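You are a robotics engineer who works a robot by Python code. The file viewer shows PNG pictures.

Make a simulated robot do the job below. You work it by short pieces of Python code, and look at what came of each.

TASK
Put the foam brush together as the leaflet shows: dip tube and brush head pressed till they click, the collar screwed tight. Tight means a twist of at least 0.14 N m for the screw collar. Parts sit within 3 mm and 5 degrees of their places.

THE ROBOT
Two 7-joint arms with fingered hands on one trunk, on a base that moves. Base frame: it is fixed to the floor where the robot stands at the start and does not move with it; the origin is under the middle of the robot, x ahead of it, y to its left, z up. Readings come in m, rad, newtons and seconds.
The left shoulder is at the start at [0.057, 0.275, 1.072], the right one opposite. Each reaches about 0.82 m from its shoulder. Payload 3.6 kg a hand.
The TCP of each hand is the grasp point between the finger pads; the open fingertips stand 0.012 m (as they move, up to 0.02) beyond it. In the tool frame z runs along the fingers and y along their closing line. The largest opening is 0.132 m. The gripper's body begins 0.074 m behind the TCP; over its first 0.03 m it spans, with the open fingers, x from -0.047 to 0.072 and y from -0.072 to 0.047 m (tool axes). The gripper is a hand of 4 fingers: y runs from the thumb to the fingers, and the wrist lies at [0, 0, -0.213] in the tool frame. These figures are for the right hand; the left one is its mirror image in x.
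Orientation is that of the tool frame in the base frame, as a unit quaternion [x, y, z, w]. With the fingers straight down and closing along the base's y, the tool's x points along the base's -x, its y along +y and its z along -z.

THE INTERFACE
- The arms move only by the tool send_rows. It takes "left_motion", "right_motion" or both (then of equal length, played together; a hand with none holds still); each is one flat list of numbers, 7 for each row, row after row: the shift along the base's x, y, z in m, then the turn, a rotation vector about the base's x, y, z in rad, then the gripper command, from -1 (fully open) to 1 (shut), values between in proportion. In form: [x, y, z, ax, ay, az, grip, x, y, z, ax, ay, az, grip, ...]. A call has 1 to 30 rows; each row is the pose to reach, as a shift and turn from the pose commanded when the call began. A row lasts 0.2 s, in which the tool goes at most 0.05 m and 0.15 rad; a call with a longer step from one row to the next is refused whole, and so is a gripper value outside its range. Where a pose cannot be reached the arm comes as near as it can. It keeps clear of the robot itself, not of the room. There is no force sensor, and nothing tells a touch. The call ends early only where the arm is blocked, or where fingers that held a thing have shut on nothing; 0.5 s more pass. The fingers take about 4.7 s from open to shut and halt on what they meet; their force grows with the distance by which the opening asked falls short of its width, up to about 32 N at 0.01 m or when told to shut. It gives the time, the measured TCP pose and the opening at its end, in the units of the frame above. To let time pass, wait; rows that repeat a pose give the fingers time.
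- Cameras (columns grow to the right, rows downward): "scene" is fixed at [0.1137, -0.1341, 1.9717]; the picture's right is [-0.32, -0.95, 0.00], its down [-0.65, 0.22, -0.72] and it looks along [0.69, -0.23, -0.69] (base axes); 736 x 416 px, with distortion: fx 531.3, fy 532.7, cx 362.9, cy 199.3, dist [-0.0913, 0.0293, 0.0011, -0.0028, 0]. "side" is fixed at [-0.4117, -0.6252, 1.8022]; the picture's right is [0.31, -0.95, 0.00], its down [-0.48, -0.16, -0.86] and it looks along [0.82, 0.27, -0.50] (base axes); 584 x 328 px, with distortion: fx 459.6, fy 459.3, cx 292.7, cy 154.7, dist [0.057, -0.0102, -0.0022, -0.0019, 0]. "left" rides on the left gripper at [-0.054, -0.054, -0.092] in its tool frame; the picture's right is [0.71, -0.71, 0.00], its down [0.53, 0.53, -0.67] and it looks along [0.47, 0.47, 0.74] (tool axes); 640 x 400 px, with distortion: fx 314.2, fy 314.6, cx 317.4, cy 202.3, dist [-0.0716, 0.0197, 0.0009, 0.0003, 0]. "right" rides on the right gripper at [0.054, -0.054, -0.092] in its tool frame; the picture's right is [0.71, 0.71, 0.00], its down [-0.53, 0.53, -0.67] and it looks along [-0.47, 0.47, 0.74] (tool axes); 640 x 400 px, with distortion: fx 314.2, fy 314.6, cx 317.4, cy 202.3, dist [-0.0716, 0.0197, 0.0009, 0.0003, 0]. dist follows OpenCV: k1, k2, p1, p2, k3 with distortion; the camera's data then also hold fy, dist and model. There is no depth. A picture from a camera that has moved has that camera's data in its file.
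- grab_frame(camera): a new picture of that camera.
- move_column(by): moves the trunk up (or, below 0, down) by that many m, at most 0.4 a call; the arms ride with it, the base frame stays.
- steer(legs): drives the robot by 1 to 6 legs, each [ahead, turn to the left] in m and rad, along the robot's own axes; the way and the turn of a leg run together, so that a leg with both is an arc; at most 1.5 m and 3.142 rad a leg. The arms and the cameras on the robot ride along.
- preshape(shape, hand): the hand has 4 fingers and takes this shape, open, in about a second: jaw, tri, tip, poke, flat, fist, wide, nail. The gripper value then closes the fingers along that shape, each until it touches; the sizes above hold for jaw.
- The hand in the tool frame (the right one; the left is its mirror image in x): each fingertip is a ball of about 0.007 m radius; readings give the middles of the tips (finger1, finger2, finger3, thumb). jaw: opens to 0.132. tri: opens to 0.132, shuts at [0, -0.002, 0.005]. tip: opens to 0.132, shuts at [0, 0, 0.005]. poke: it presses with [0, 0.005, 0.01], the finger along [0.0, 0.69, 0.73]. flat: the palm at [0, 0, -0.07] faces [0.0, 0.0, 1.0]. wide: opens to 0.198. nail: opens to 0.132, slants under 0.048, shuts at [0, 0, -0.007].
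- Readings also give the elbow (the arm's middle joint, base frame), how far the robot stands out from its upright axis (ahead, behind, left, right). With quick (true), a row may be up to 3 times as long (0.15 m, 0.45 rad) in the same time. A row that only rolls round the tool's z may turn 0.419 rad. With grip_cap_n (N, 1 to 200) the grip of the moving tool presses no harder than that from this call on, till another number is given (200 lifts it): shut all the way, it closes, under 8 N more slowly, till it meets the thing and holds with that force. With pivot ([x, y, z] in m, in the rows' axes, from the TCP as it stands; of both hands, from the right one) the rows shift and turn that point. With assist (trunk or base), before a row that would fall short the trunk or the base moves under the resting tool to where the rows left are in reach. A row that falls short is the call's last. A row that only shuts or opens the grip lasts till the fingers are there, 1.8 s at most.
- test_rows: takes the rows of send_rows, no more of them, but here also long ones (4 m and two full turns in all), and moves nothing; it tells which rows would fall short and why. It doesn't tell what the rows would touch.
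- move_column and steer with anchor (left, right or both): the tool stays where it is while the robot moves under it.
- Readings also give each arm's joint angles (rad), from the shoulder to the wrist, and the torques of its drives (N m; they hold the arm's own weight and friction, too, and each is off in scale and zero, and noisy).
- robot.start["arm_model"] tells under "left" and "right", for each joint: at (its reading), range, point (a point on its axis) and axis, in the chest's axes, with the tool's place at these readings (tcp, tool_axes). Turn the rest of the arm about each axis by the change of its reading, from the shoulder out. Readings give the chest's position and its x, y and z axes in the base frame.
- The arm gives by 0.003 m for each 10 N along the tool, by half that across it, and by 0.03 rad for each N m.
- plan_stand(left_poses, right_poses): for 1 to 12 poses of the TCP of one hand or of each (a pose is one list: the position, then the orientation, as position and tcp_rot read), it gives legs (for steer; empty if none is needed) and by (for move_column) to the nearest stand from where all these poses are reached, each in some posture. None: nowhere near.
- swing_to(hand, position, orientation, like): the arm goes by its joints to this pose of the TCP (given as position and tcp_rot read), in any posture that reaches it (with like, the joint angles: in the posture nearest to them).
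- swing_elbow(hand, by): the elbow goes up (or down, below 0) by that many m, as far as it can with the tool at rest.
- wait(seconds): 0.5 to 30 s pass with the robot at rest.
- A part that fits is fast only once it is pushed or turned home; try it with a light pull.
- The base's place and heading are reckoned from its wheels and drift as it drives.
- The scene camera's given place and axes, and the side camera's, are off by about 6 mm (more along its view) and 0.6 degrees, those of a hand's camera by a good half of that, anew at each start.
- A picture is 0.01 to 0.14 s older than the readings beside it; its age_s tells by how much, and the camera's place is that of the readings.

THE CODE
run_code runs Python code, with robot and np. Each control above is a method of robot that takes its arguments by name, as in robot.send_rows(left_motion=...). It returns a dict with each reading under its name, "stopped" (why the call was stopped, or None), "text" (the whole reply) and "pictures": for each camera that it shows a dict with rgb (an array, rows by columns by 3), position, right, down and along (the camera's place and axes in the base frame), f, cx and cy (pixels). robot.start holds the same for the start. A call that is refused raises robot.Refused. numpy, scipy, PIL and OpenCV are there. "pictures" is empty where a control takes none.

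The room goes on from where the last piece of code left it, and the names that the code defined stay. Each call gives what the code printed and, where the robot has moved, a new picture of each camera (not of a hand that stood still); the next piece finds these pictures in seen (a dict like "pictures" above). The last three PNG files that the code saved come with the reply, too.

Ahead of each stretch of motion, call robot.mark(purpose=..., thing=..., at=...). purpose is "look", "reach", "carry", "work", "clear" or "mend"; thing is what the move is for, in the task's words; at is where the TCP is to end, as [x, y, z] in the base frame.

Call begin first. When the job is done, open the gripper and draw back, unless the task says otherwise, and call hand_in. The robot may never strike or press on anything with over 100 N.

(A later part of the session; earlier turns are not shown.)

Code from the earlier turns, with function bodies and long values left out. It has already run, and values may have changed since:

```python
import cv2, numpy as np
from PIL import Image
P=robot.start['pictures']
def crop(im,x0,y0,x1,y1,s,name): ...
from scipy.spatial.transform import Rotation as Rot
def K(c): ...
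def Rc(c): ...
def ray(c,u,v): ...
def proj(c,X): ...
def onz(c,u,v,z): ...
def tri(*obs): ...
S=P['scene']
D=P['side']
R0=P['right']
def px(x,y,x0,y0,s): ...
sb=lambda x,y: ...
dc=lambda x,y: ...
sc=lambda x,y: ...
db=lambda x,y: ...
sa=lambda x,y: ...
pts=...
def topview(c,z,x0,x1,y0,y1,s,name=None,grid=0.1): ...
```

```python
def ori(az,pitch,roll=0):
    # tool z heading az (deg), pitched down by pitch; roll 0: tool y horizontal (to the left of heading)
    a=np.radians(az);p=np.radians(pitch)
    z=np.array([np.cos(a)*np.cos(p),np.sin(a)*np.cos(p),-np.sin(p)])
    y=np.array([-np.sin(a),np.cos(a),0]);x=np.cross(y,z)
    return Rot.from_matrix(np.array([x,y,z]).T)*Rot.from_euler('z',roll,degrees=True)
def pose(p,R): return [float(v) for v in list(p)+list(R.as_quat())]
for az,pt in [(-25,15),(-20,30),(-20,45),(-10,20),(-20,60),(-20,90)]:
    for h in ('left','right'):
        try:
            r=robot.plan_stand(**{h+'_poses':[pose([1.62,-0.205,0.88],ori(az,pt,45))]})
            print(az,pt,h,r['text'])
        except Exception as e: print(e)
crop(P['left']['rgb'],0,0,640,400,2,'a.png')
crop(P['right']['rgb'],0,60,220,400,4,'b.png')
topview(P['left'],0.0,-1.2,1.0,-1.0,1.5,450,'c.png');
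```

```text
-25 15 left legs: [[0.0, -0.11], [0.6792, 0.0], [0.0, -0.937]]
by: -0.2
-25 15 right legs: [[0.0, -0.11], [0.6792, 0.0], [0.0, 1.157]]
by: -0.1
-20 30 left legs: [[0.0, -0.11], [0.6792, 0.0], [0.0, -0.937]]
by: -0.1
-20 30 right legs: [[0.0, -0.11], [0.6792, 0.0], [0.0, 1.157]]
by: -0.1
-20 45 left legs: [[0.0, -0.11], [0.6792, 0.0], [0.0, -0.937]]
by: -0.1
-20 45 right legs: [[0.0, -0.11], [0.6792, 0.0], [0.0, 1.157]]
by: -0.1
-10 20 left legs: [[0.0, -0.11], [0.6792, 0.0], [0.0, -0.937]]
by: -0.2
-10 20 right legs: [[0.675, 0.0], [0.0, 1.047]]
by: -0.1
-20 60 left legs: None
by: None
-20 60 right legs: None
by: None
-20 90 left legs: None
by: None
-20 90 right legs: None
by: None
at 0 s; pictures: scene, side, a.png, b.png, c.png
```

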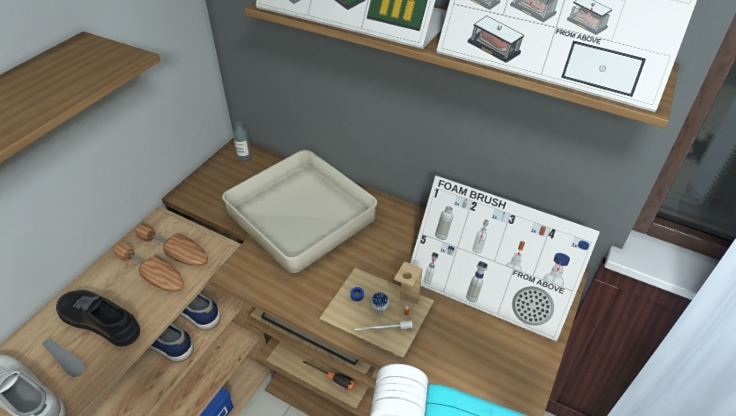

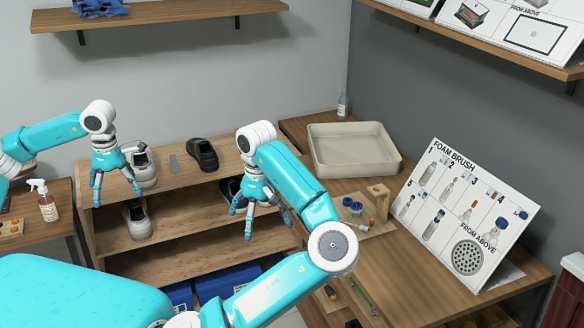

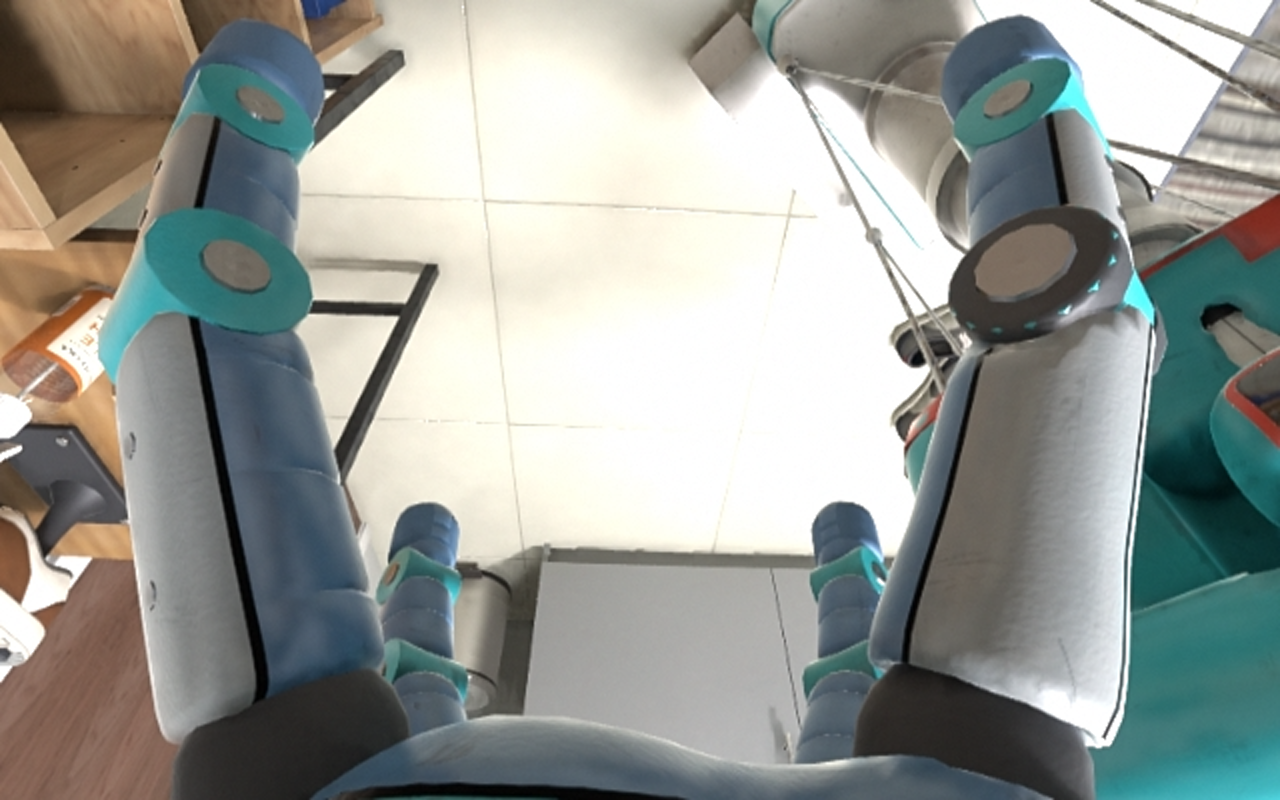

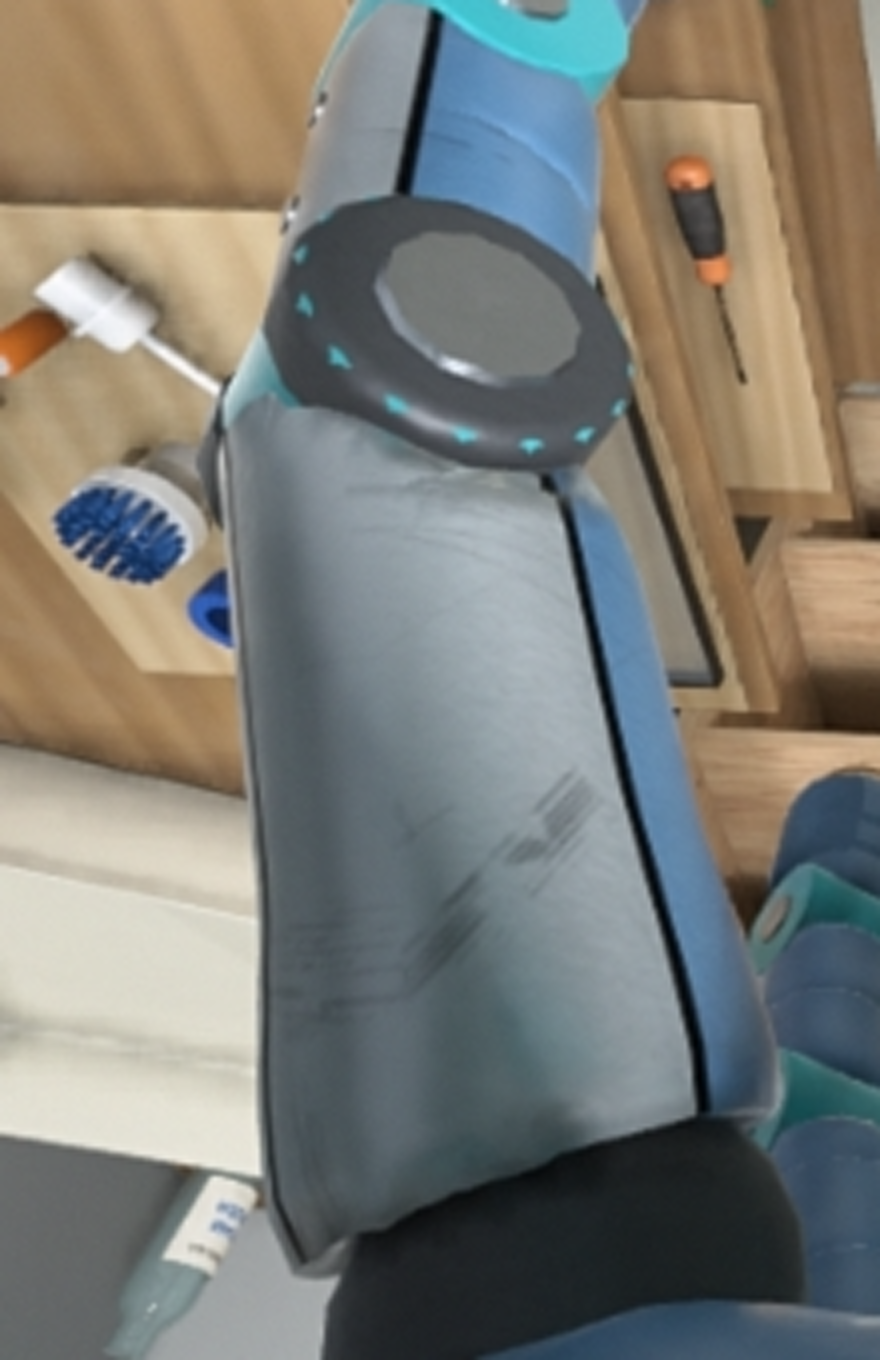

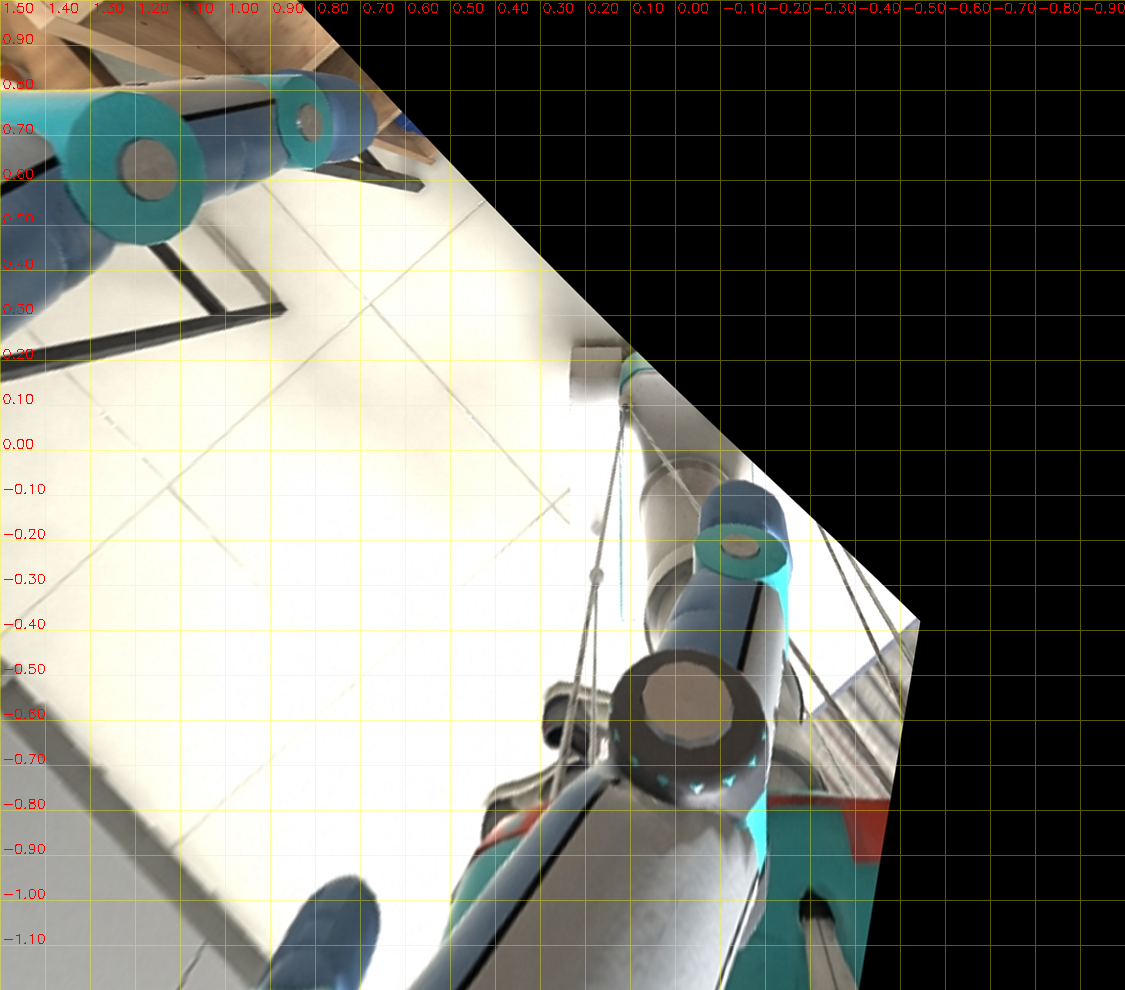

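```python
def avg(cam,n=6):
    ims=[]
    for i in range(n):
        r=robot.grab_frame(camera=cam);c=r['pictures'][cam];ims.append(np.asarray(c['rgb']).astype(float))
    c=dict(c);c['rgb']=np.clip(np.mean(ims,0)+.5,0,255).astype('u1');return c
S=avg('scene');D=avg('side');R0=avg('right');L0=avg('left')
def gcrop(c,x0,y0,x1,y1,s,name=None,step=10,marks=(),lines=(),gain=None):
    im=np.asarray(c['rgb'] if isinstance(c,dict) else c)[y0:y1,x0:x1]
    if gain: im=np.clip((im.astype(float)-gain[0])*255/(gain[1]-gain[0]),0,255).astype('u1')
    im=cv2.resize(im,None,fx=s,fy=s,interpolation=cv2.INTER_CUBIC).copy()
    T=lambda u,v:(int(round((u-x0+.5)*s-.5)),int(round((v-y0+.5)*s-.5)))
    for u in range(-(-x0//step)*step,x1,step):
        j=T(u,0)[0];cv2.line(im,(j,0),(j,6),(255,0,0),1);cv2.putText(im,str(u),(j-12,18),0,.38,(255,0,0),1)
        for v in range(-(-y0//step)*step,y1,step): cv2.circle(im,T(u,v),1,(255,0,0),-1)
    for v in range(-(-y0//step)*step,y1,step):
        i=T(0,v)[1];cv2.line(im,(0,i),(6,i),(255,0,0),1);cv2.putText(im,str(v),(8,i+4),0,.38,(255,0,0),1)
    for m in marks: cv2.drawMarker(im,T(*m),(0,255,0),cv2.MARKER_CROSS,12,1)
    for L in lines:
        for p in L:
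            if np.all(np.abs(p)<5000): cv2.circle(im,T(*p),1,(0,255,0),-1)
    if name: Image.fromarray(im).save(name)
    return im
gcrop(S,0,180,400,416,4,'a.png',20)
gcrop(D,40,90,360,328,5,'b.png',20)
gcrop(R0,140,0,500,400,3,'c.png',20);
```

```text
at 0 s; pictures: a.png, b.png, c.png
```

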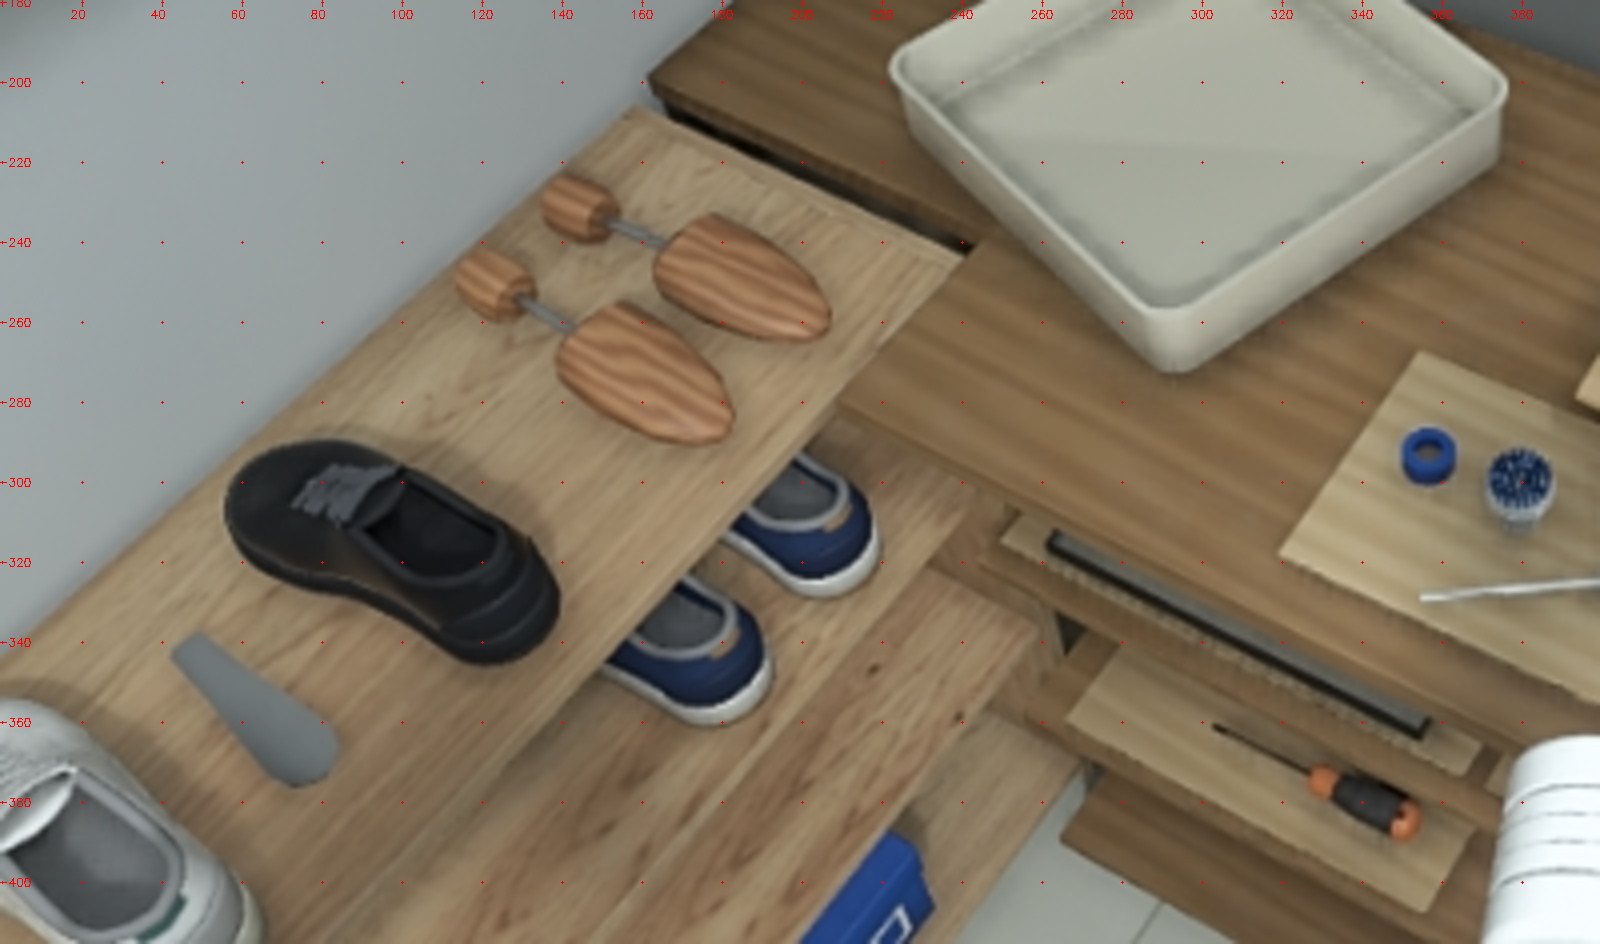

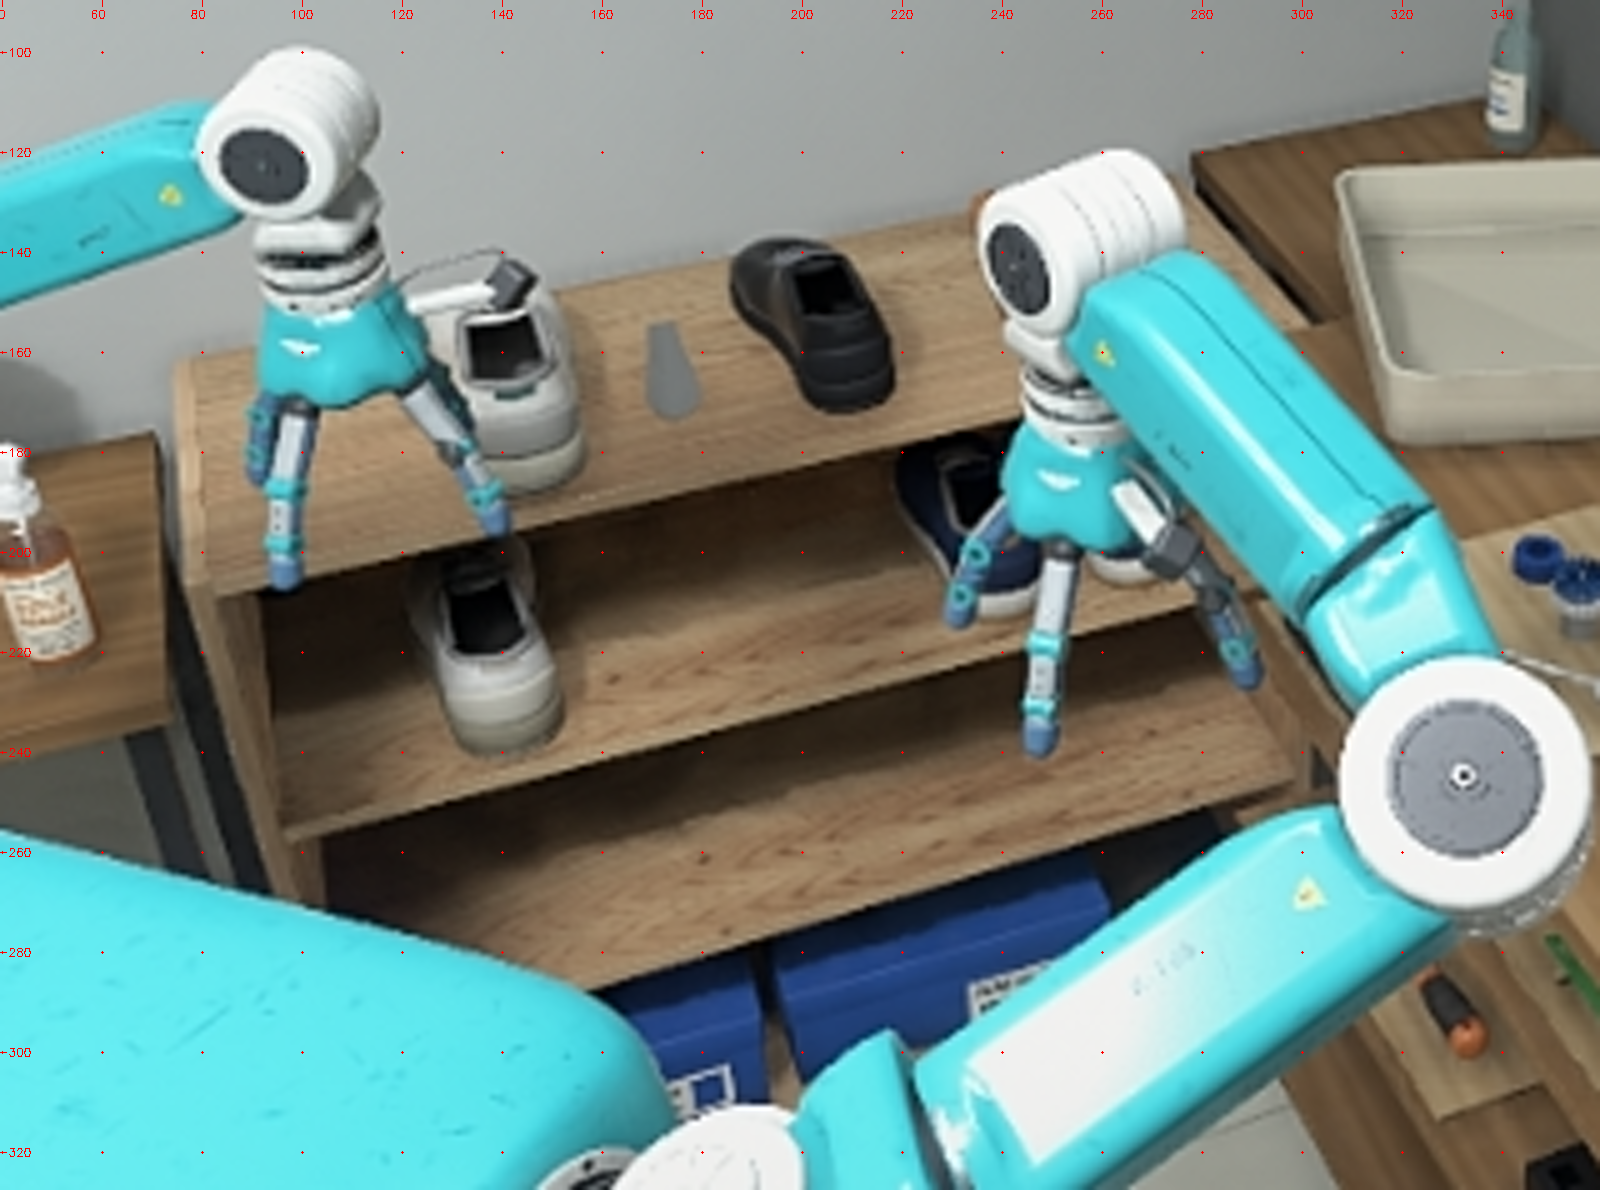

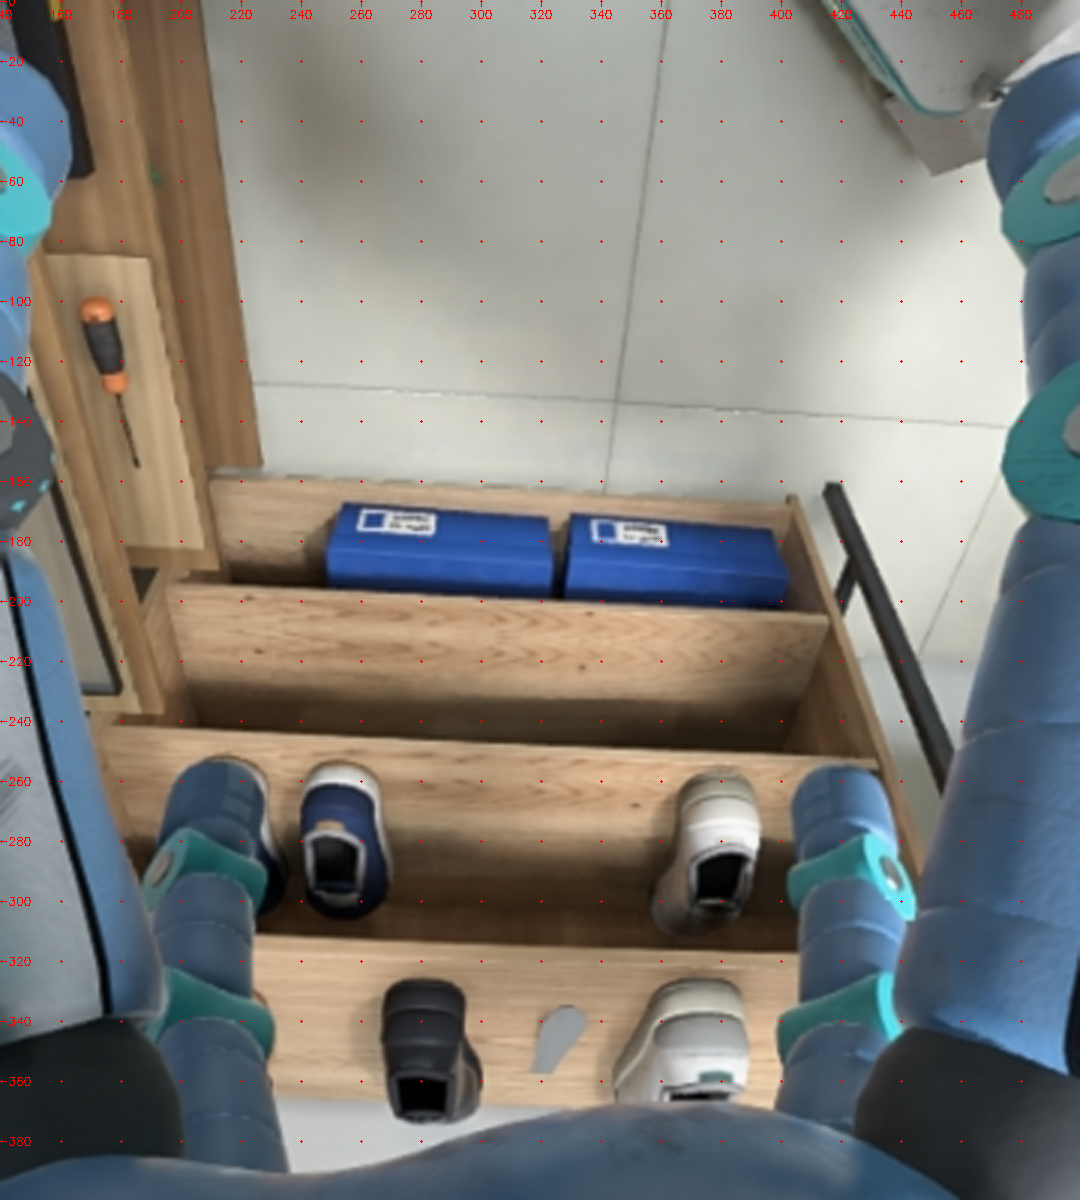

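```python
p1=onz(R0,362,0,0);p2=onz(R0,342,163,0);print('tile',p1,p2,np.degrees(np.arctan2(*(p1-p2)[1::-1])))
p1=onz(R0,225,127,0);p2=onz(R0,474,142,0);print('tile',p1,p2,np.degrees(np.arctan2(*(p1-p2)[1::-1])))
p1=onz(S,208,279.5,.8);p2=onz(S,360,355,.8);print('tbl',p1,p2,np.degrees(np.arctan2(*(p1-p2)[1::-1])))
TH=np.radians(-48)
A_=np.array([np.cos(TH),np.sin(TH),0]);L_=np.array([-np.sin(TH),np.cos(TH),0]);Z_=np.array([0,0,1.])
rm=lambda X:np.array([X@A_,X@L_,X[2]])
bs=lambda a,l,z:a*A_+l*L_+z*Z_
print('table edge',rm(p1),rm(p2))
q={'shelf3':((S,264.5,389),(R0,227,155)),'shelf2':((S,255.5,358),(R0,212,189)),'shelf1':((S,244,320),(R0,194,237)),
'horn':((S,76,368),(D,174,168),(R0,328,341)),'blackshoe heel top':((S,120,323),(D,207,153),(R0,279,357)),
'knot':((S,218,346.5),(R0,226,216.5)),'rack corner':((S,241,243),(D,302,154.5)),'white heel top':((S,41,409),(D,142,166.5),(R0,378,361)),
'wall shelf':(sc(353,125),db(751,17)),'wall shelf r':(sc(1470,268),db(1476,199))}
for k,v in {**q,**pts}.items():
    X,e=tri(*v);print(k,rm(X),e)
print('rack front floor',rm(onz(R0,405,164,0)),rm(onz(R0,225,157,0)))
print('rack top front',rm(onz(S,241,243,.81)),rm(onz(S,80,405,.81)),rm(onz(D,79,207,.81)),'back',rm(onz(S,158,206,.81)),rm(onz(D,75,162,.81)))
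for k in('left','right'):
    m=robot.start['arm_model'][k];p=np.array(m['point']);print(np.linalg.norm(p[3]-p[1]),np.linalg.norm(p[5]-p[3]))
print(robot.plan_stand(left_poses=[pose(bs(1.45,0.3,1.0),ori(-48,10,45))])['text'])
print(robot.plan_stand(left_poses=[pose(bs(1.35,0.3,1.0),ori(-48,10,45))])['text'])
print(robot.plan_stand(left_poses=[pose(bs(0.3,1.3,1.0),ori(42,10,45))])['text'])
```

```text
tile [ 0.3622 -0.0989  0.    ] [0.853  0.3433 0.    ] -137.97807912121937
tile [ 1.0797 -0.15    0.    ] [0.3559 0.6754 0.    ] -48.74968593169183
tbl [ 1.1108 -0.0165  0.8   ] [ 0.7562 -0.3436  0.8   ] 42.68703119329015
table edge [0.7556 0.8144 0.8   ] [0.7613 0.3321 0.8   ]
shelf3 [0.8094 0.7715 0.108 ] [0.0018, 0.0018]
shelf2 [0.8174 0.7792 0.3203] [0.0044, 0.0044]
shelf1 [0.8166 0.7815 0.5529] [0.0047, 0.0047]
horn [0.3907 0.9141 0.8112] [0.0113, 0.0058, 0.0078]
blackshoe heel top [0.52   0.8654 0.8773] [0.0131, 0.0052, 0.0105]
knot [0.789  0.9259 0.3132] [0.0036, 0.0036]
rack corner [0.9106 0.8161 0.8069] [0.0059, 0.0059]
white heel top [0.2704 0.8394 0.8922] [0.0115, 0.0043, 0.0095]
wall shelf [0.8907 0.9124 1.4014] [0.0093, 0.0093]
wall shelf r [ 1.0932 -0.1073  1.4479] [0.0012, 0.0012]
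board far-left [0.9894 0.4765 0.8126] [0.0035, 0.0035]
board far-right [0.994  0.2384 0.8129] [0.0026, 0.0026]
hole [0.9362 0.2978 0.9479] [0.0037, 0.0037]
collar [0.9072 0.4224 0.833 ] [0.0044, 0.0044]
brush [0.9003 0.3503 0.8595] [0.005, 0.005]
orange top [0.9232 0.2851 0.8387] [0.0028, 0.0028]
pump [0.8825 0.2662 0.8276] [0.0033, 0.0033]
bottle top [1.249  1.0767 0.9343] [0.0075, 0.0075]
bottle bot [1.2382 1.0596 0.8109] [0.0102, 0.0102]
leaf TL [1.183  0.3409 1.0654] [0.0046, 0.0046]
leaf TR [ 1.1891 -0.0817  1.0625] [0.002, 0.002]
leaf BR [ 1.0361 -0.0849  0.8044] [0.0001, 0.0001]
tray near [0.8772 0.6064 0.8843] [0.0013, 0.0013]
tray left [0.9857 0.9289 0.8863] [0.009, 0.009]
tray far [1.3062 0.8455 0.8723] [0.0087, 0.0087]
tray right [1.2092 0.5266 0.8623] [0.0061, 0.0061]
tbl far left front [0.9399 1.1657 0.8026] [0.0101, 0.0101]
tbl right back [ 1.3217 -0.1052  0.785 ] [0.0005, 0.0005]
rack front floor [0.0205 0.853  0.    ] [0.8551 0.8563 0.    ]
rack top front [0.9018 0.8126 0.81  ] [0.3209 0.824  0.81  ] [0.0375 0.7985 0.81  ] back [0.8941 1.1417 0.81  ] [0.0361 1.1359 0.81  ]
0.3133429271580898 0.2895210182352915
0.313382992518739 0.2894720021003758
legs: [[0.0, -1.25], [0.9487, 0.0], [0.0, 0.202]]
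by: 0.0
legs: [[0.0, -0.464], [0.5031, 0.0], [0.0, -1.107]]
by: 0.0
legs: [[0.0, 0.141], [0.5303, 0.0], [0.0, -0.141]]
by: 0.0
at 0 s; pictures: scene, side
```

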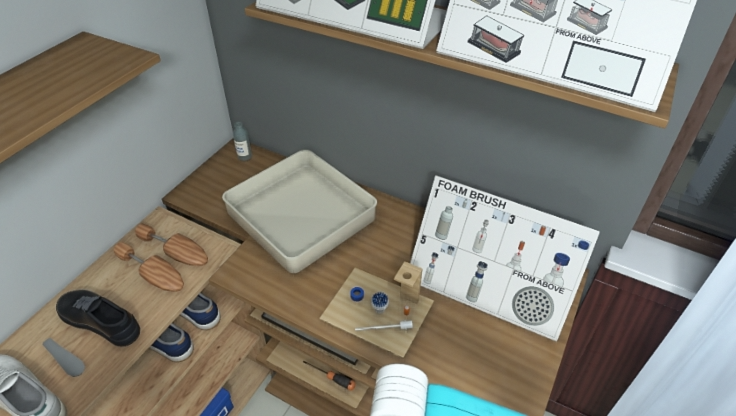

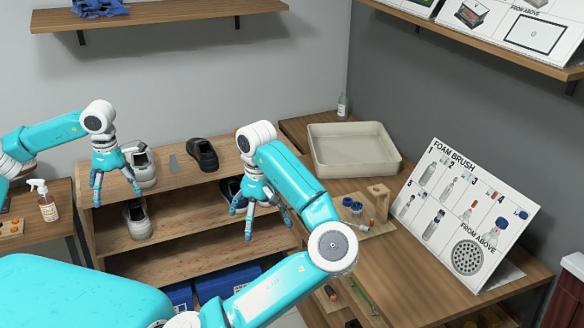

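```python
AM=robot.start['arm_model']
def fk(h,q,ch):
    m=AM[h];pts_=np.array(m['point']+[m['tcp']],float);ax=np.array(m['axis'],float);T=np.array(m['tool_axes'],float).T
    for i in range(7):
        R=Rot.from_rotvec(ax[i]/np.linalg.norm(ax[i])*(q[i]-m['at'][i])).as_matrix()
        pts_[i+1:]=(pts_[i+1:]-pts_[i])@R.T+pts_[i];ax[i+1:]=ax[i+1:]@R.T;T=R@T
    cp,cR=ch
    return pts_@cR.T+cp,ax@cR.T,Rot.from_matrix(cR@T)
def chest(r): return np.array(r['chest position']),np.array(r['chest axes']).T
def chest_at(a,l,hd,dz):
    cp,cR=chest(robot.start);R=Rot.from_euler('z',hd-48,degrees=True).as_matrix()
    return R@cp+bs(a,l,dz),R@cR
def ik(h,q,ch,p,R,it=60):
    q=np.array(q,float);rg=np.array(AM[h]['range'])
    for k in range(it):
        P_,ax,T=fk(h,q,ch);e=np.r_[p-P_[7],0.25*(R*T.inv()).as_rotvec()]
        if np.linalg.norm(e)<2e-4:break
        J=np.vstack([np.cross(ax,P_[7]-P_[:7]).T,0.25*ax.T])
        for _ in range(2):
            dq=J.T@np.linalg.solve(J@J.T+4e-4*np.eye(6),e)
            hit=((q+dq>rg[:,1]-.01)&(dq>0))|((q+dq<rg[:,0]+.01)&(dq<0))
            if not hit.any():break
            J[:,hit]=0
        q=np.clip(q+np.clip(dq,-.2,.2),rg[:,0]+.01,rg[:,1]-.01)
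    return q,np.linalg.norm(e)
from scipy.spatial.transform import Slerp
def sim(h,q,ch,wps,n=12):
    for p,R in wps:
        P_,_,T=fk(h,q,ch);p0=P_[7];rv=(R*T.inv()).as_rotvec();em=0;zm=9
        for s in np.linspace(0,1,n+1)[1:]:
            q,e=ik(h,q,ch,p0+(p-p0)*s,Rot.from_rotvec(rv*s)*T);em=max(em,e);zm=min(zm,fk(h,q,ch)[0][3,2])
        print('  ',rm(p).round(3),'q',q.round(2),'err %.3f'%em,'elbow',rm(fk(h,q,ch)[0][3]).round(3),'minz %.3f'%zm)
    return q
ro=lambda az,pt,rl:ori(az-48,pt,rl)
print(fk('left',robot.start['left_joint angles'],chest(robot.start))[0][[3,7]])
qL=robot.start['left_joint angles'];qR=robot.start['right_joint angles']
for dz in(0,0.08):
    print('dz',dz)
    ch=chest_at(.52,.48,0,dz)
    q=sim('left',qL,ch,[(bs(1.1,1.0,1.02),ro(8,25,45)),(bs(1.228,1.063,.865),ro(8,15,45)),(bs(1.15,1.0,1.0),ro(8,15,45)),(bs(.92,.54,1.0),ro(-70,15,45))])
    ch=chest_at(.42,.48,0,dz)
    q=sim('left',q,ch,[(bs(.82,.54,.865),ro(-70,15,45))])
    q=sim('right',qR,ch,[(bs(.88,.27,.83),ro(0,90,0)),(bs(.82,.53,1.02),ro(0,90,0)),(bs(.82,.53,.94),ro(0,90,0))])
gcrop(S,222,112,262,168,16,'a.png',5);gcrop(D,325,85,360,125,22,'b.png',5);gcrop(R0,15,340,80,400,14,'c.png',5);
```

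```text
[[0.3198 0.4035 1.1845]
 [0.4268 0.1587 1.083 ]]
dz 0
   [1.1  1.   1.02] q [ 1.16  1.79 -1.1   1.89 -2.29  0.6  -1.25] err 0.000 elbow [0.633 1.057 1.138] minz 1.138
   [1.228 1.063 0.865] q [ 0.83  1.16 -0.81  1.07 -2.85  0.18 -1.22] err 0.000 elbow [0.741 1.013 0.978] minz 0.978
   [1.15 1.   1.  ] q [ 0.78  1.54 -0.7   1.75 -2.68  0.58 -1.12] err 0.000 elbow [0.671 1.058 1.066] minz 0.983
   [0.92 0.54 1.  ] q [ 1.32  1.31 -1.2   2.39 -2.31  0.22 -1.58] err 0.000 elbow [0.765 1.008 1.085] minz 1.076
   [0.82  0.54  0.865] q [ 0.89  1.12 -1.18  2.26 -2.64  0.16 -1.7 ] err 0.000 elbow [0.654 1.002 0.97 ] minz 0.970
   [0.88 0.27 0.83] q [ 1.43  1.   -1.3   1.84 -1.57  1.47  2.71] err 0.000 elbow [0.732 0.023 1.071] minz 1.071
   [0.82 0.53 1.02] q [ 2.13  0.42 -1.4   1.39 -1.07  1.56  2.99] err 0.000 elbow [0.75  0.249 1.221] minz 1.077
   [0.82 0.53 0.94] q [ 2.13  0.4  -1.62  1.5  -1.05  1.31  2.99] err 0.000 elbow [0.753 0.255 1.213] minz 1.213
dz 0.08
   [1.1  1.   1.02] q [ 1.    1.72 -1.15  1.89 -2.68  0.54 -0.92] err 0.000 elbow [0.646 1.06  1.193] minz 1.193
   [1.228 1.063 0.865] q [ 0.73  0.93 -0.6   0.84 -2.84  0.05 -1.48] err 0.000 elbow [0.751 0.979 0.998] minz 0.998
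   [1.15 1.   1.  ] q [ 0.45  1.22 -0.31  1.69 -2.8   0.6  -1.38] err 0.000 elbow [0.667 1.044 1.037] minz 0.997
   [0.92 0.54 1.  ] q [ 0.98  1.18 -1.1   2.34 -2.4   0.24 -1.79] err 0.000 elbow [0.759 1.007 1.081] minz 1.043
   [0.82  0.54  0.865] q [ 0.73  1.   -1.21  2.09 -2.6   0.05 -1.94] err 0.000 elbow [0.638 0.989 0.997] minz 0.997
   [0.88 0.27 0.83] q [ 1.31  0.94 -1.37  1.79 -1.71  1.35  2.7 ] err 0.000 elbow [0.734 0.029 1.109] minz 1.109
   [0.82 0.53 1.02] q [ 2.13  0.4  -1.63  1.5  -1.04  1.3   2.99] err 0.000 elbow [0.752 0.255 1.295] minz 1.114
   [0.82 0.53 0.94] q [ 2.11  0.31 -1.82  1.54 -1.04  1.08  2.99] err 0.000 elbow [0.756 0.276 1.276] minz 1.276
at 0 s; pictures: a.png, b.png, c.png
```

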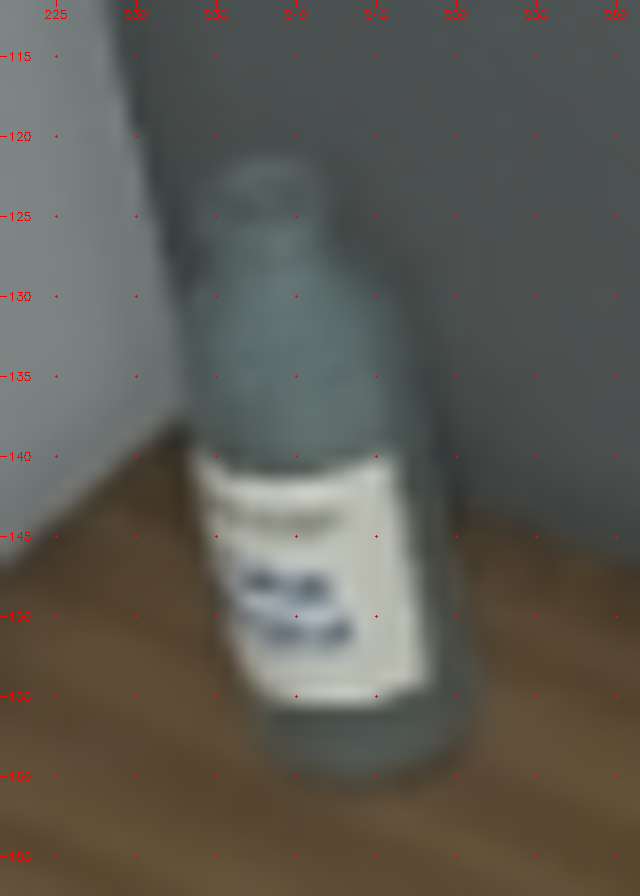

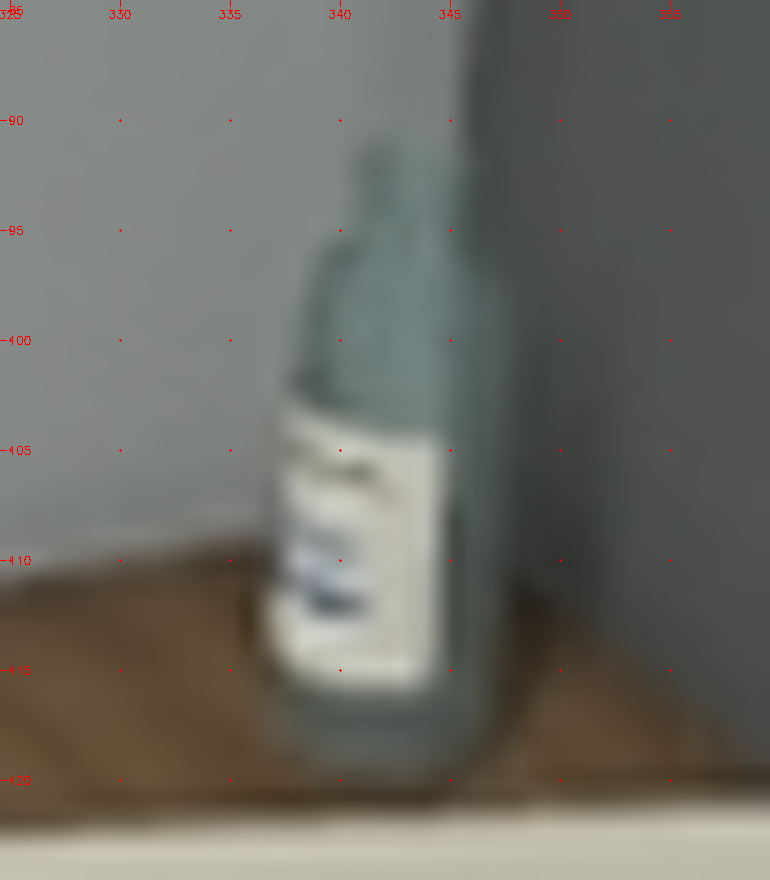

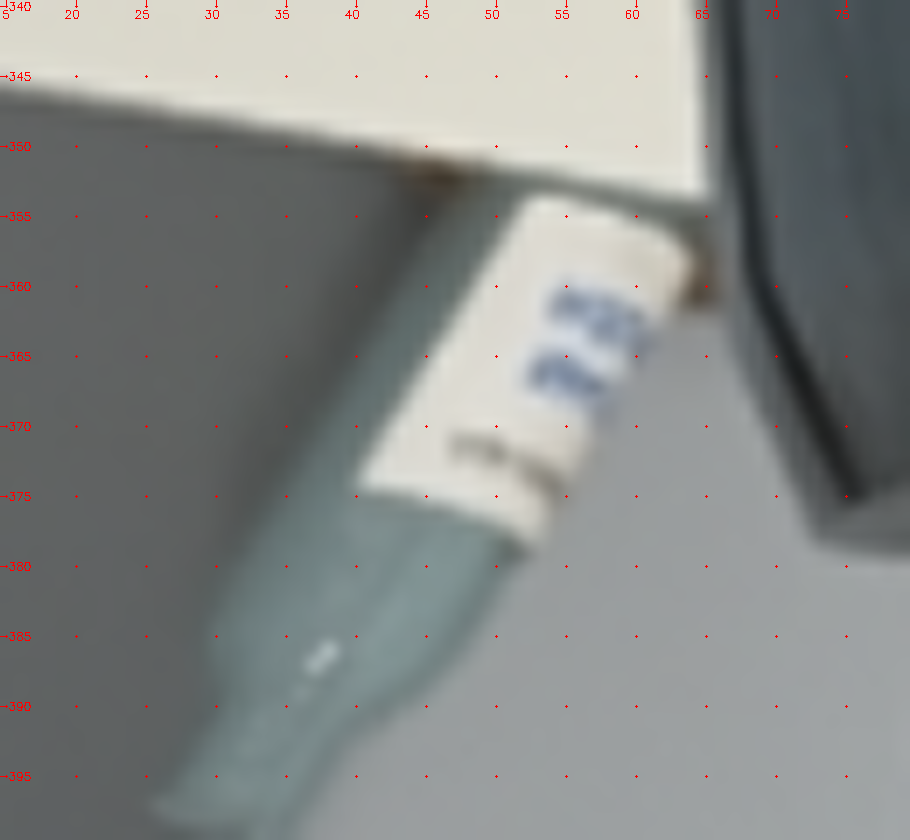

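```python
print(rm(tri((S,238,123.5),(D,343,92.2),(R0,30,398.3))[0]),rm(tri((S,246,140),(D,345,104),(R0,40,374.5))[0]),rm(tri((S,248.5,154.3),(D,344.2,115.8),(R0,52.5,353.3))[0]))
robot.mark(purpose='reach',thing='bottle',at=[1.61,-0.20,0.865])
r=robot.steer(legs=[[0.532,0.0],[0.143,-1.015]])
print(r['text'])
```

```text
[1.2415 1.0613 0.9453] [1.2384 1.0365 0.8906] [1.2384 1.0367 0.8287]
t: 6.2
left_position: [1.0572, -0.312, 1.0809]
left_tcp_rot: [0.48, 0.877, 0.001, -0.001]
left_width: 0.1319
left_shape: jaw
left_fingertips: [[-0.0733, 0.0, 0.0057], [0.0007, 0.0729, 0.0049], [0.0727, 0.0001, 0.0049], [-0.0005, -0.0729, 0.0049]]
left_joint angles: [1.854, 0.918, -1.019, 1.66, -1.178, 1.929, -0.309]
left_joint torques: [13.14, 3.96, 3.91, 1.17, -0.06, -0.14, -0.07]
left_elbow: [1.2045, -0.0897, 1.1833]
right_position: [0.6734, -0.5197, 1.1139]
right_tcp_rot: [0.481, 0.877, 0.001, -0.001]
right_width: 0.1316
right_shape: jaw
right_fingertips: [[0.0721, 0.0, 0.0056], [0.0004, 0.0714, 0.0049], [-0.072, 0.0003, 0.0043], [0.0002, -0.0731, 0.0048]]
right_joint angles: [1.866, 1.29, -1.028, 1.78, -1.054, 1.986, 2.63]
right_joint torques: [11.04, 2.56, 3.98, -2.73, -0.04, -0.01, -0.26]
right_elbow: [0.4145, -0.5094, 1.1984]
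trunk travel left (down, up): [-0.326, 0.35]
robot x, y, heading: [0.6929, -0.0368, -1.003]
stands out: [0.509, 0.25, 0.471, 0.558]
chest position: [0.7039, -0.0508, 1.0489]
chest axes: [[0.5374, -0.8397, -0.0777], [0.8423, 0.539, 0.0], [0.0419, -0.0655, 0.997]]
at 6 s; pictures: scene, right, left, side
```

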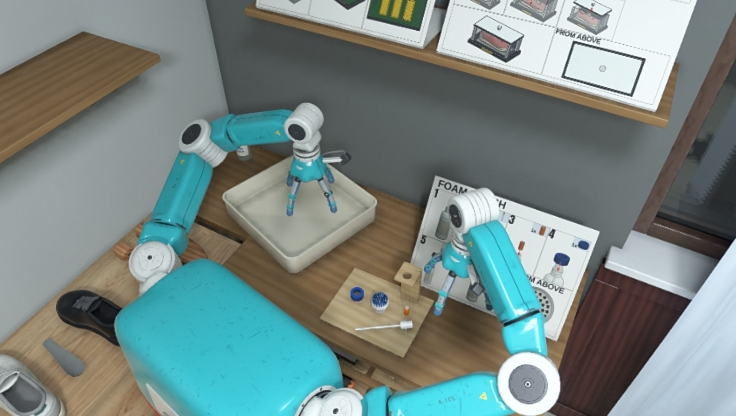

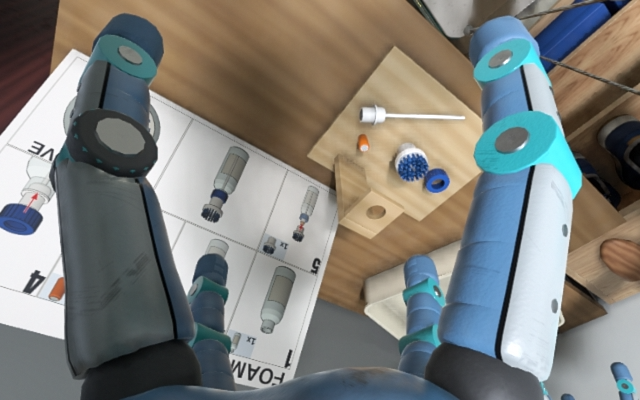

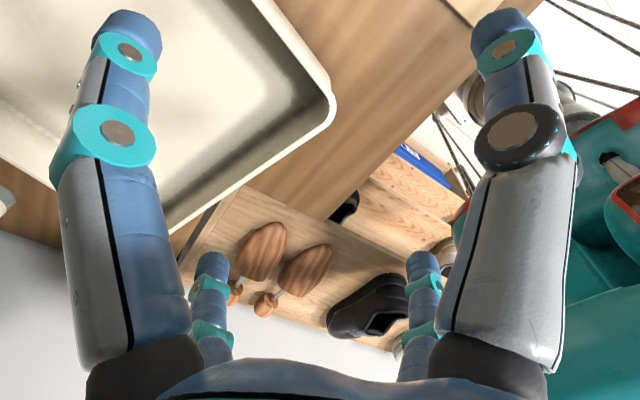

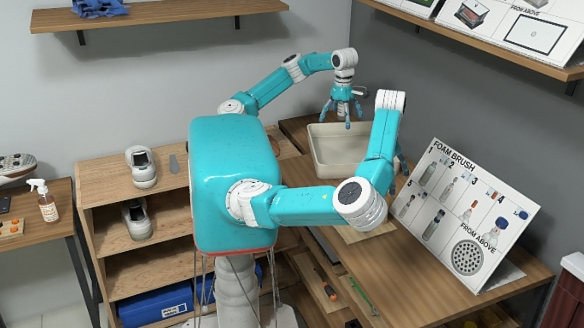

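```python
last=r
R1=avg('right');L1=avg('left');S1=avg('scene');D1=avg('side')
def tips(r,h): return np.array(r[h+'_position'])+Rot.from_quat(r[h+'_tcp_rot']).apply(np.array(r[h+'_fingertips']))
T_=np.vstack([tips(r,'left'),tips(r,'right')])
a=gcrop(S1,270,150,510,330,4,None,20,marks=proj(S1,T_));b=gcrop(D1,300,80,440,200,6,None,20,marks=proj(D1,T_))
Image.fromarray(np.hstack([a,b])).save('a.png')
gcrop(R1,300,80,490,250,7,'b.png',10)
im=np.asarray(R1['rgb'])[130:390,0:340][::-1,::-1];Image.fromarray(cv2.resize(im,None,fx=4.5,fy=4.5,interpolation=cv2.INTER_CUBIC)).save('c.png')
```

```text
at 6 s; pictures: a.png, b.png, c.png
```

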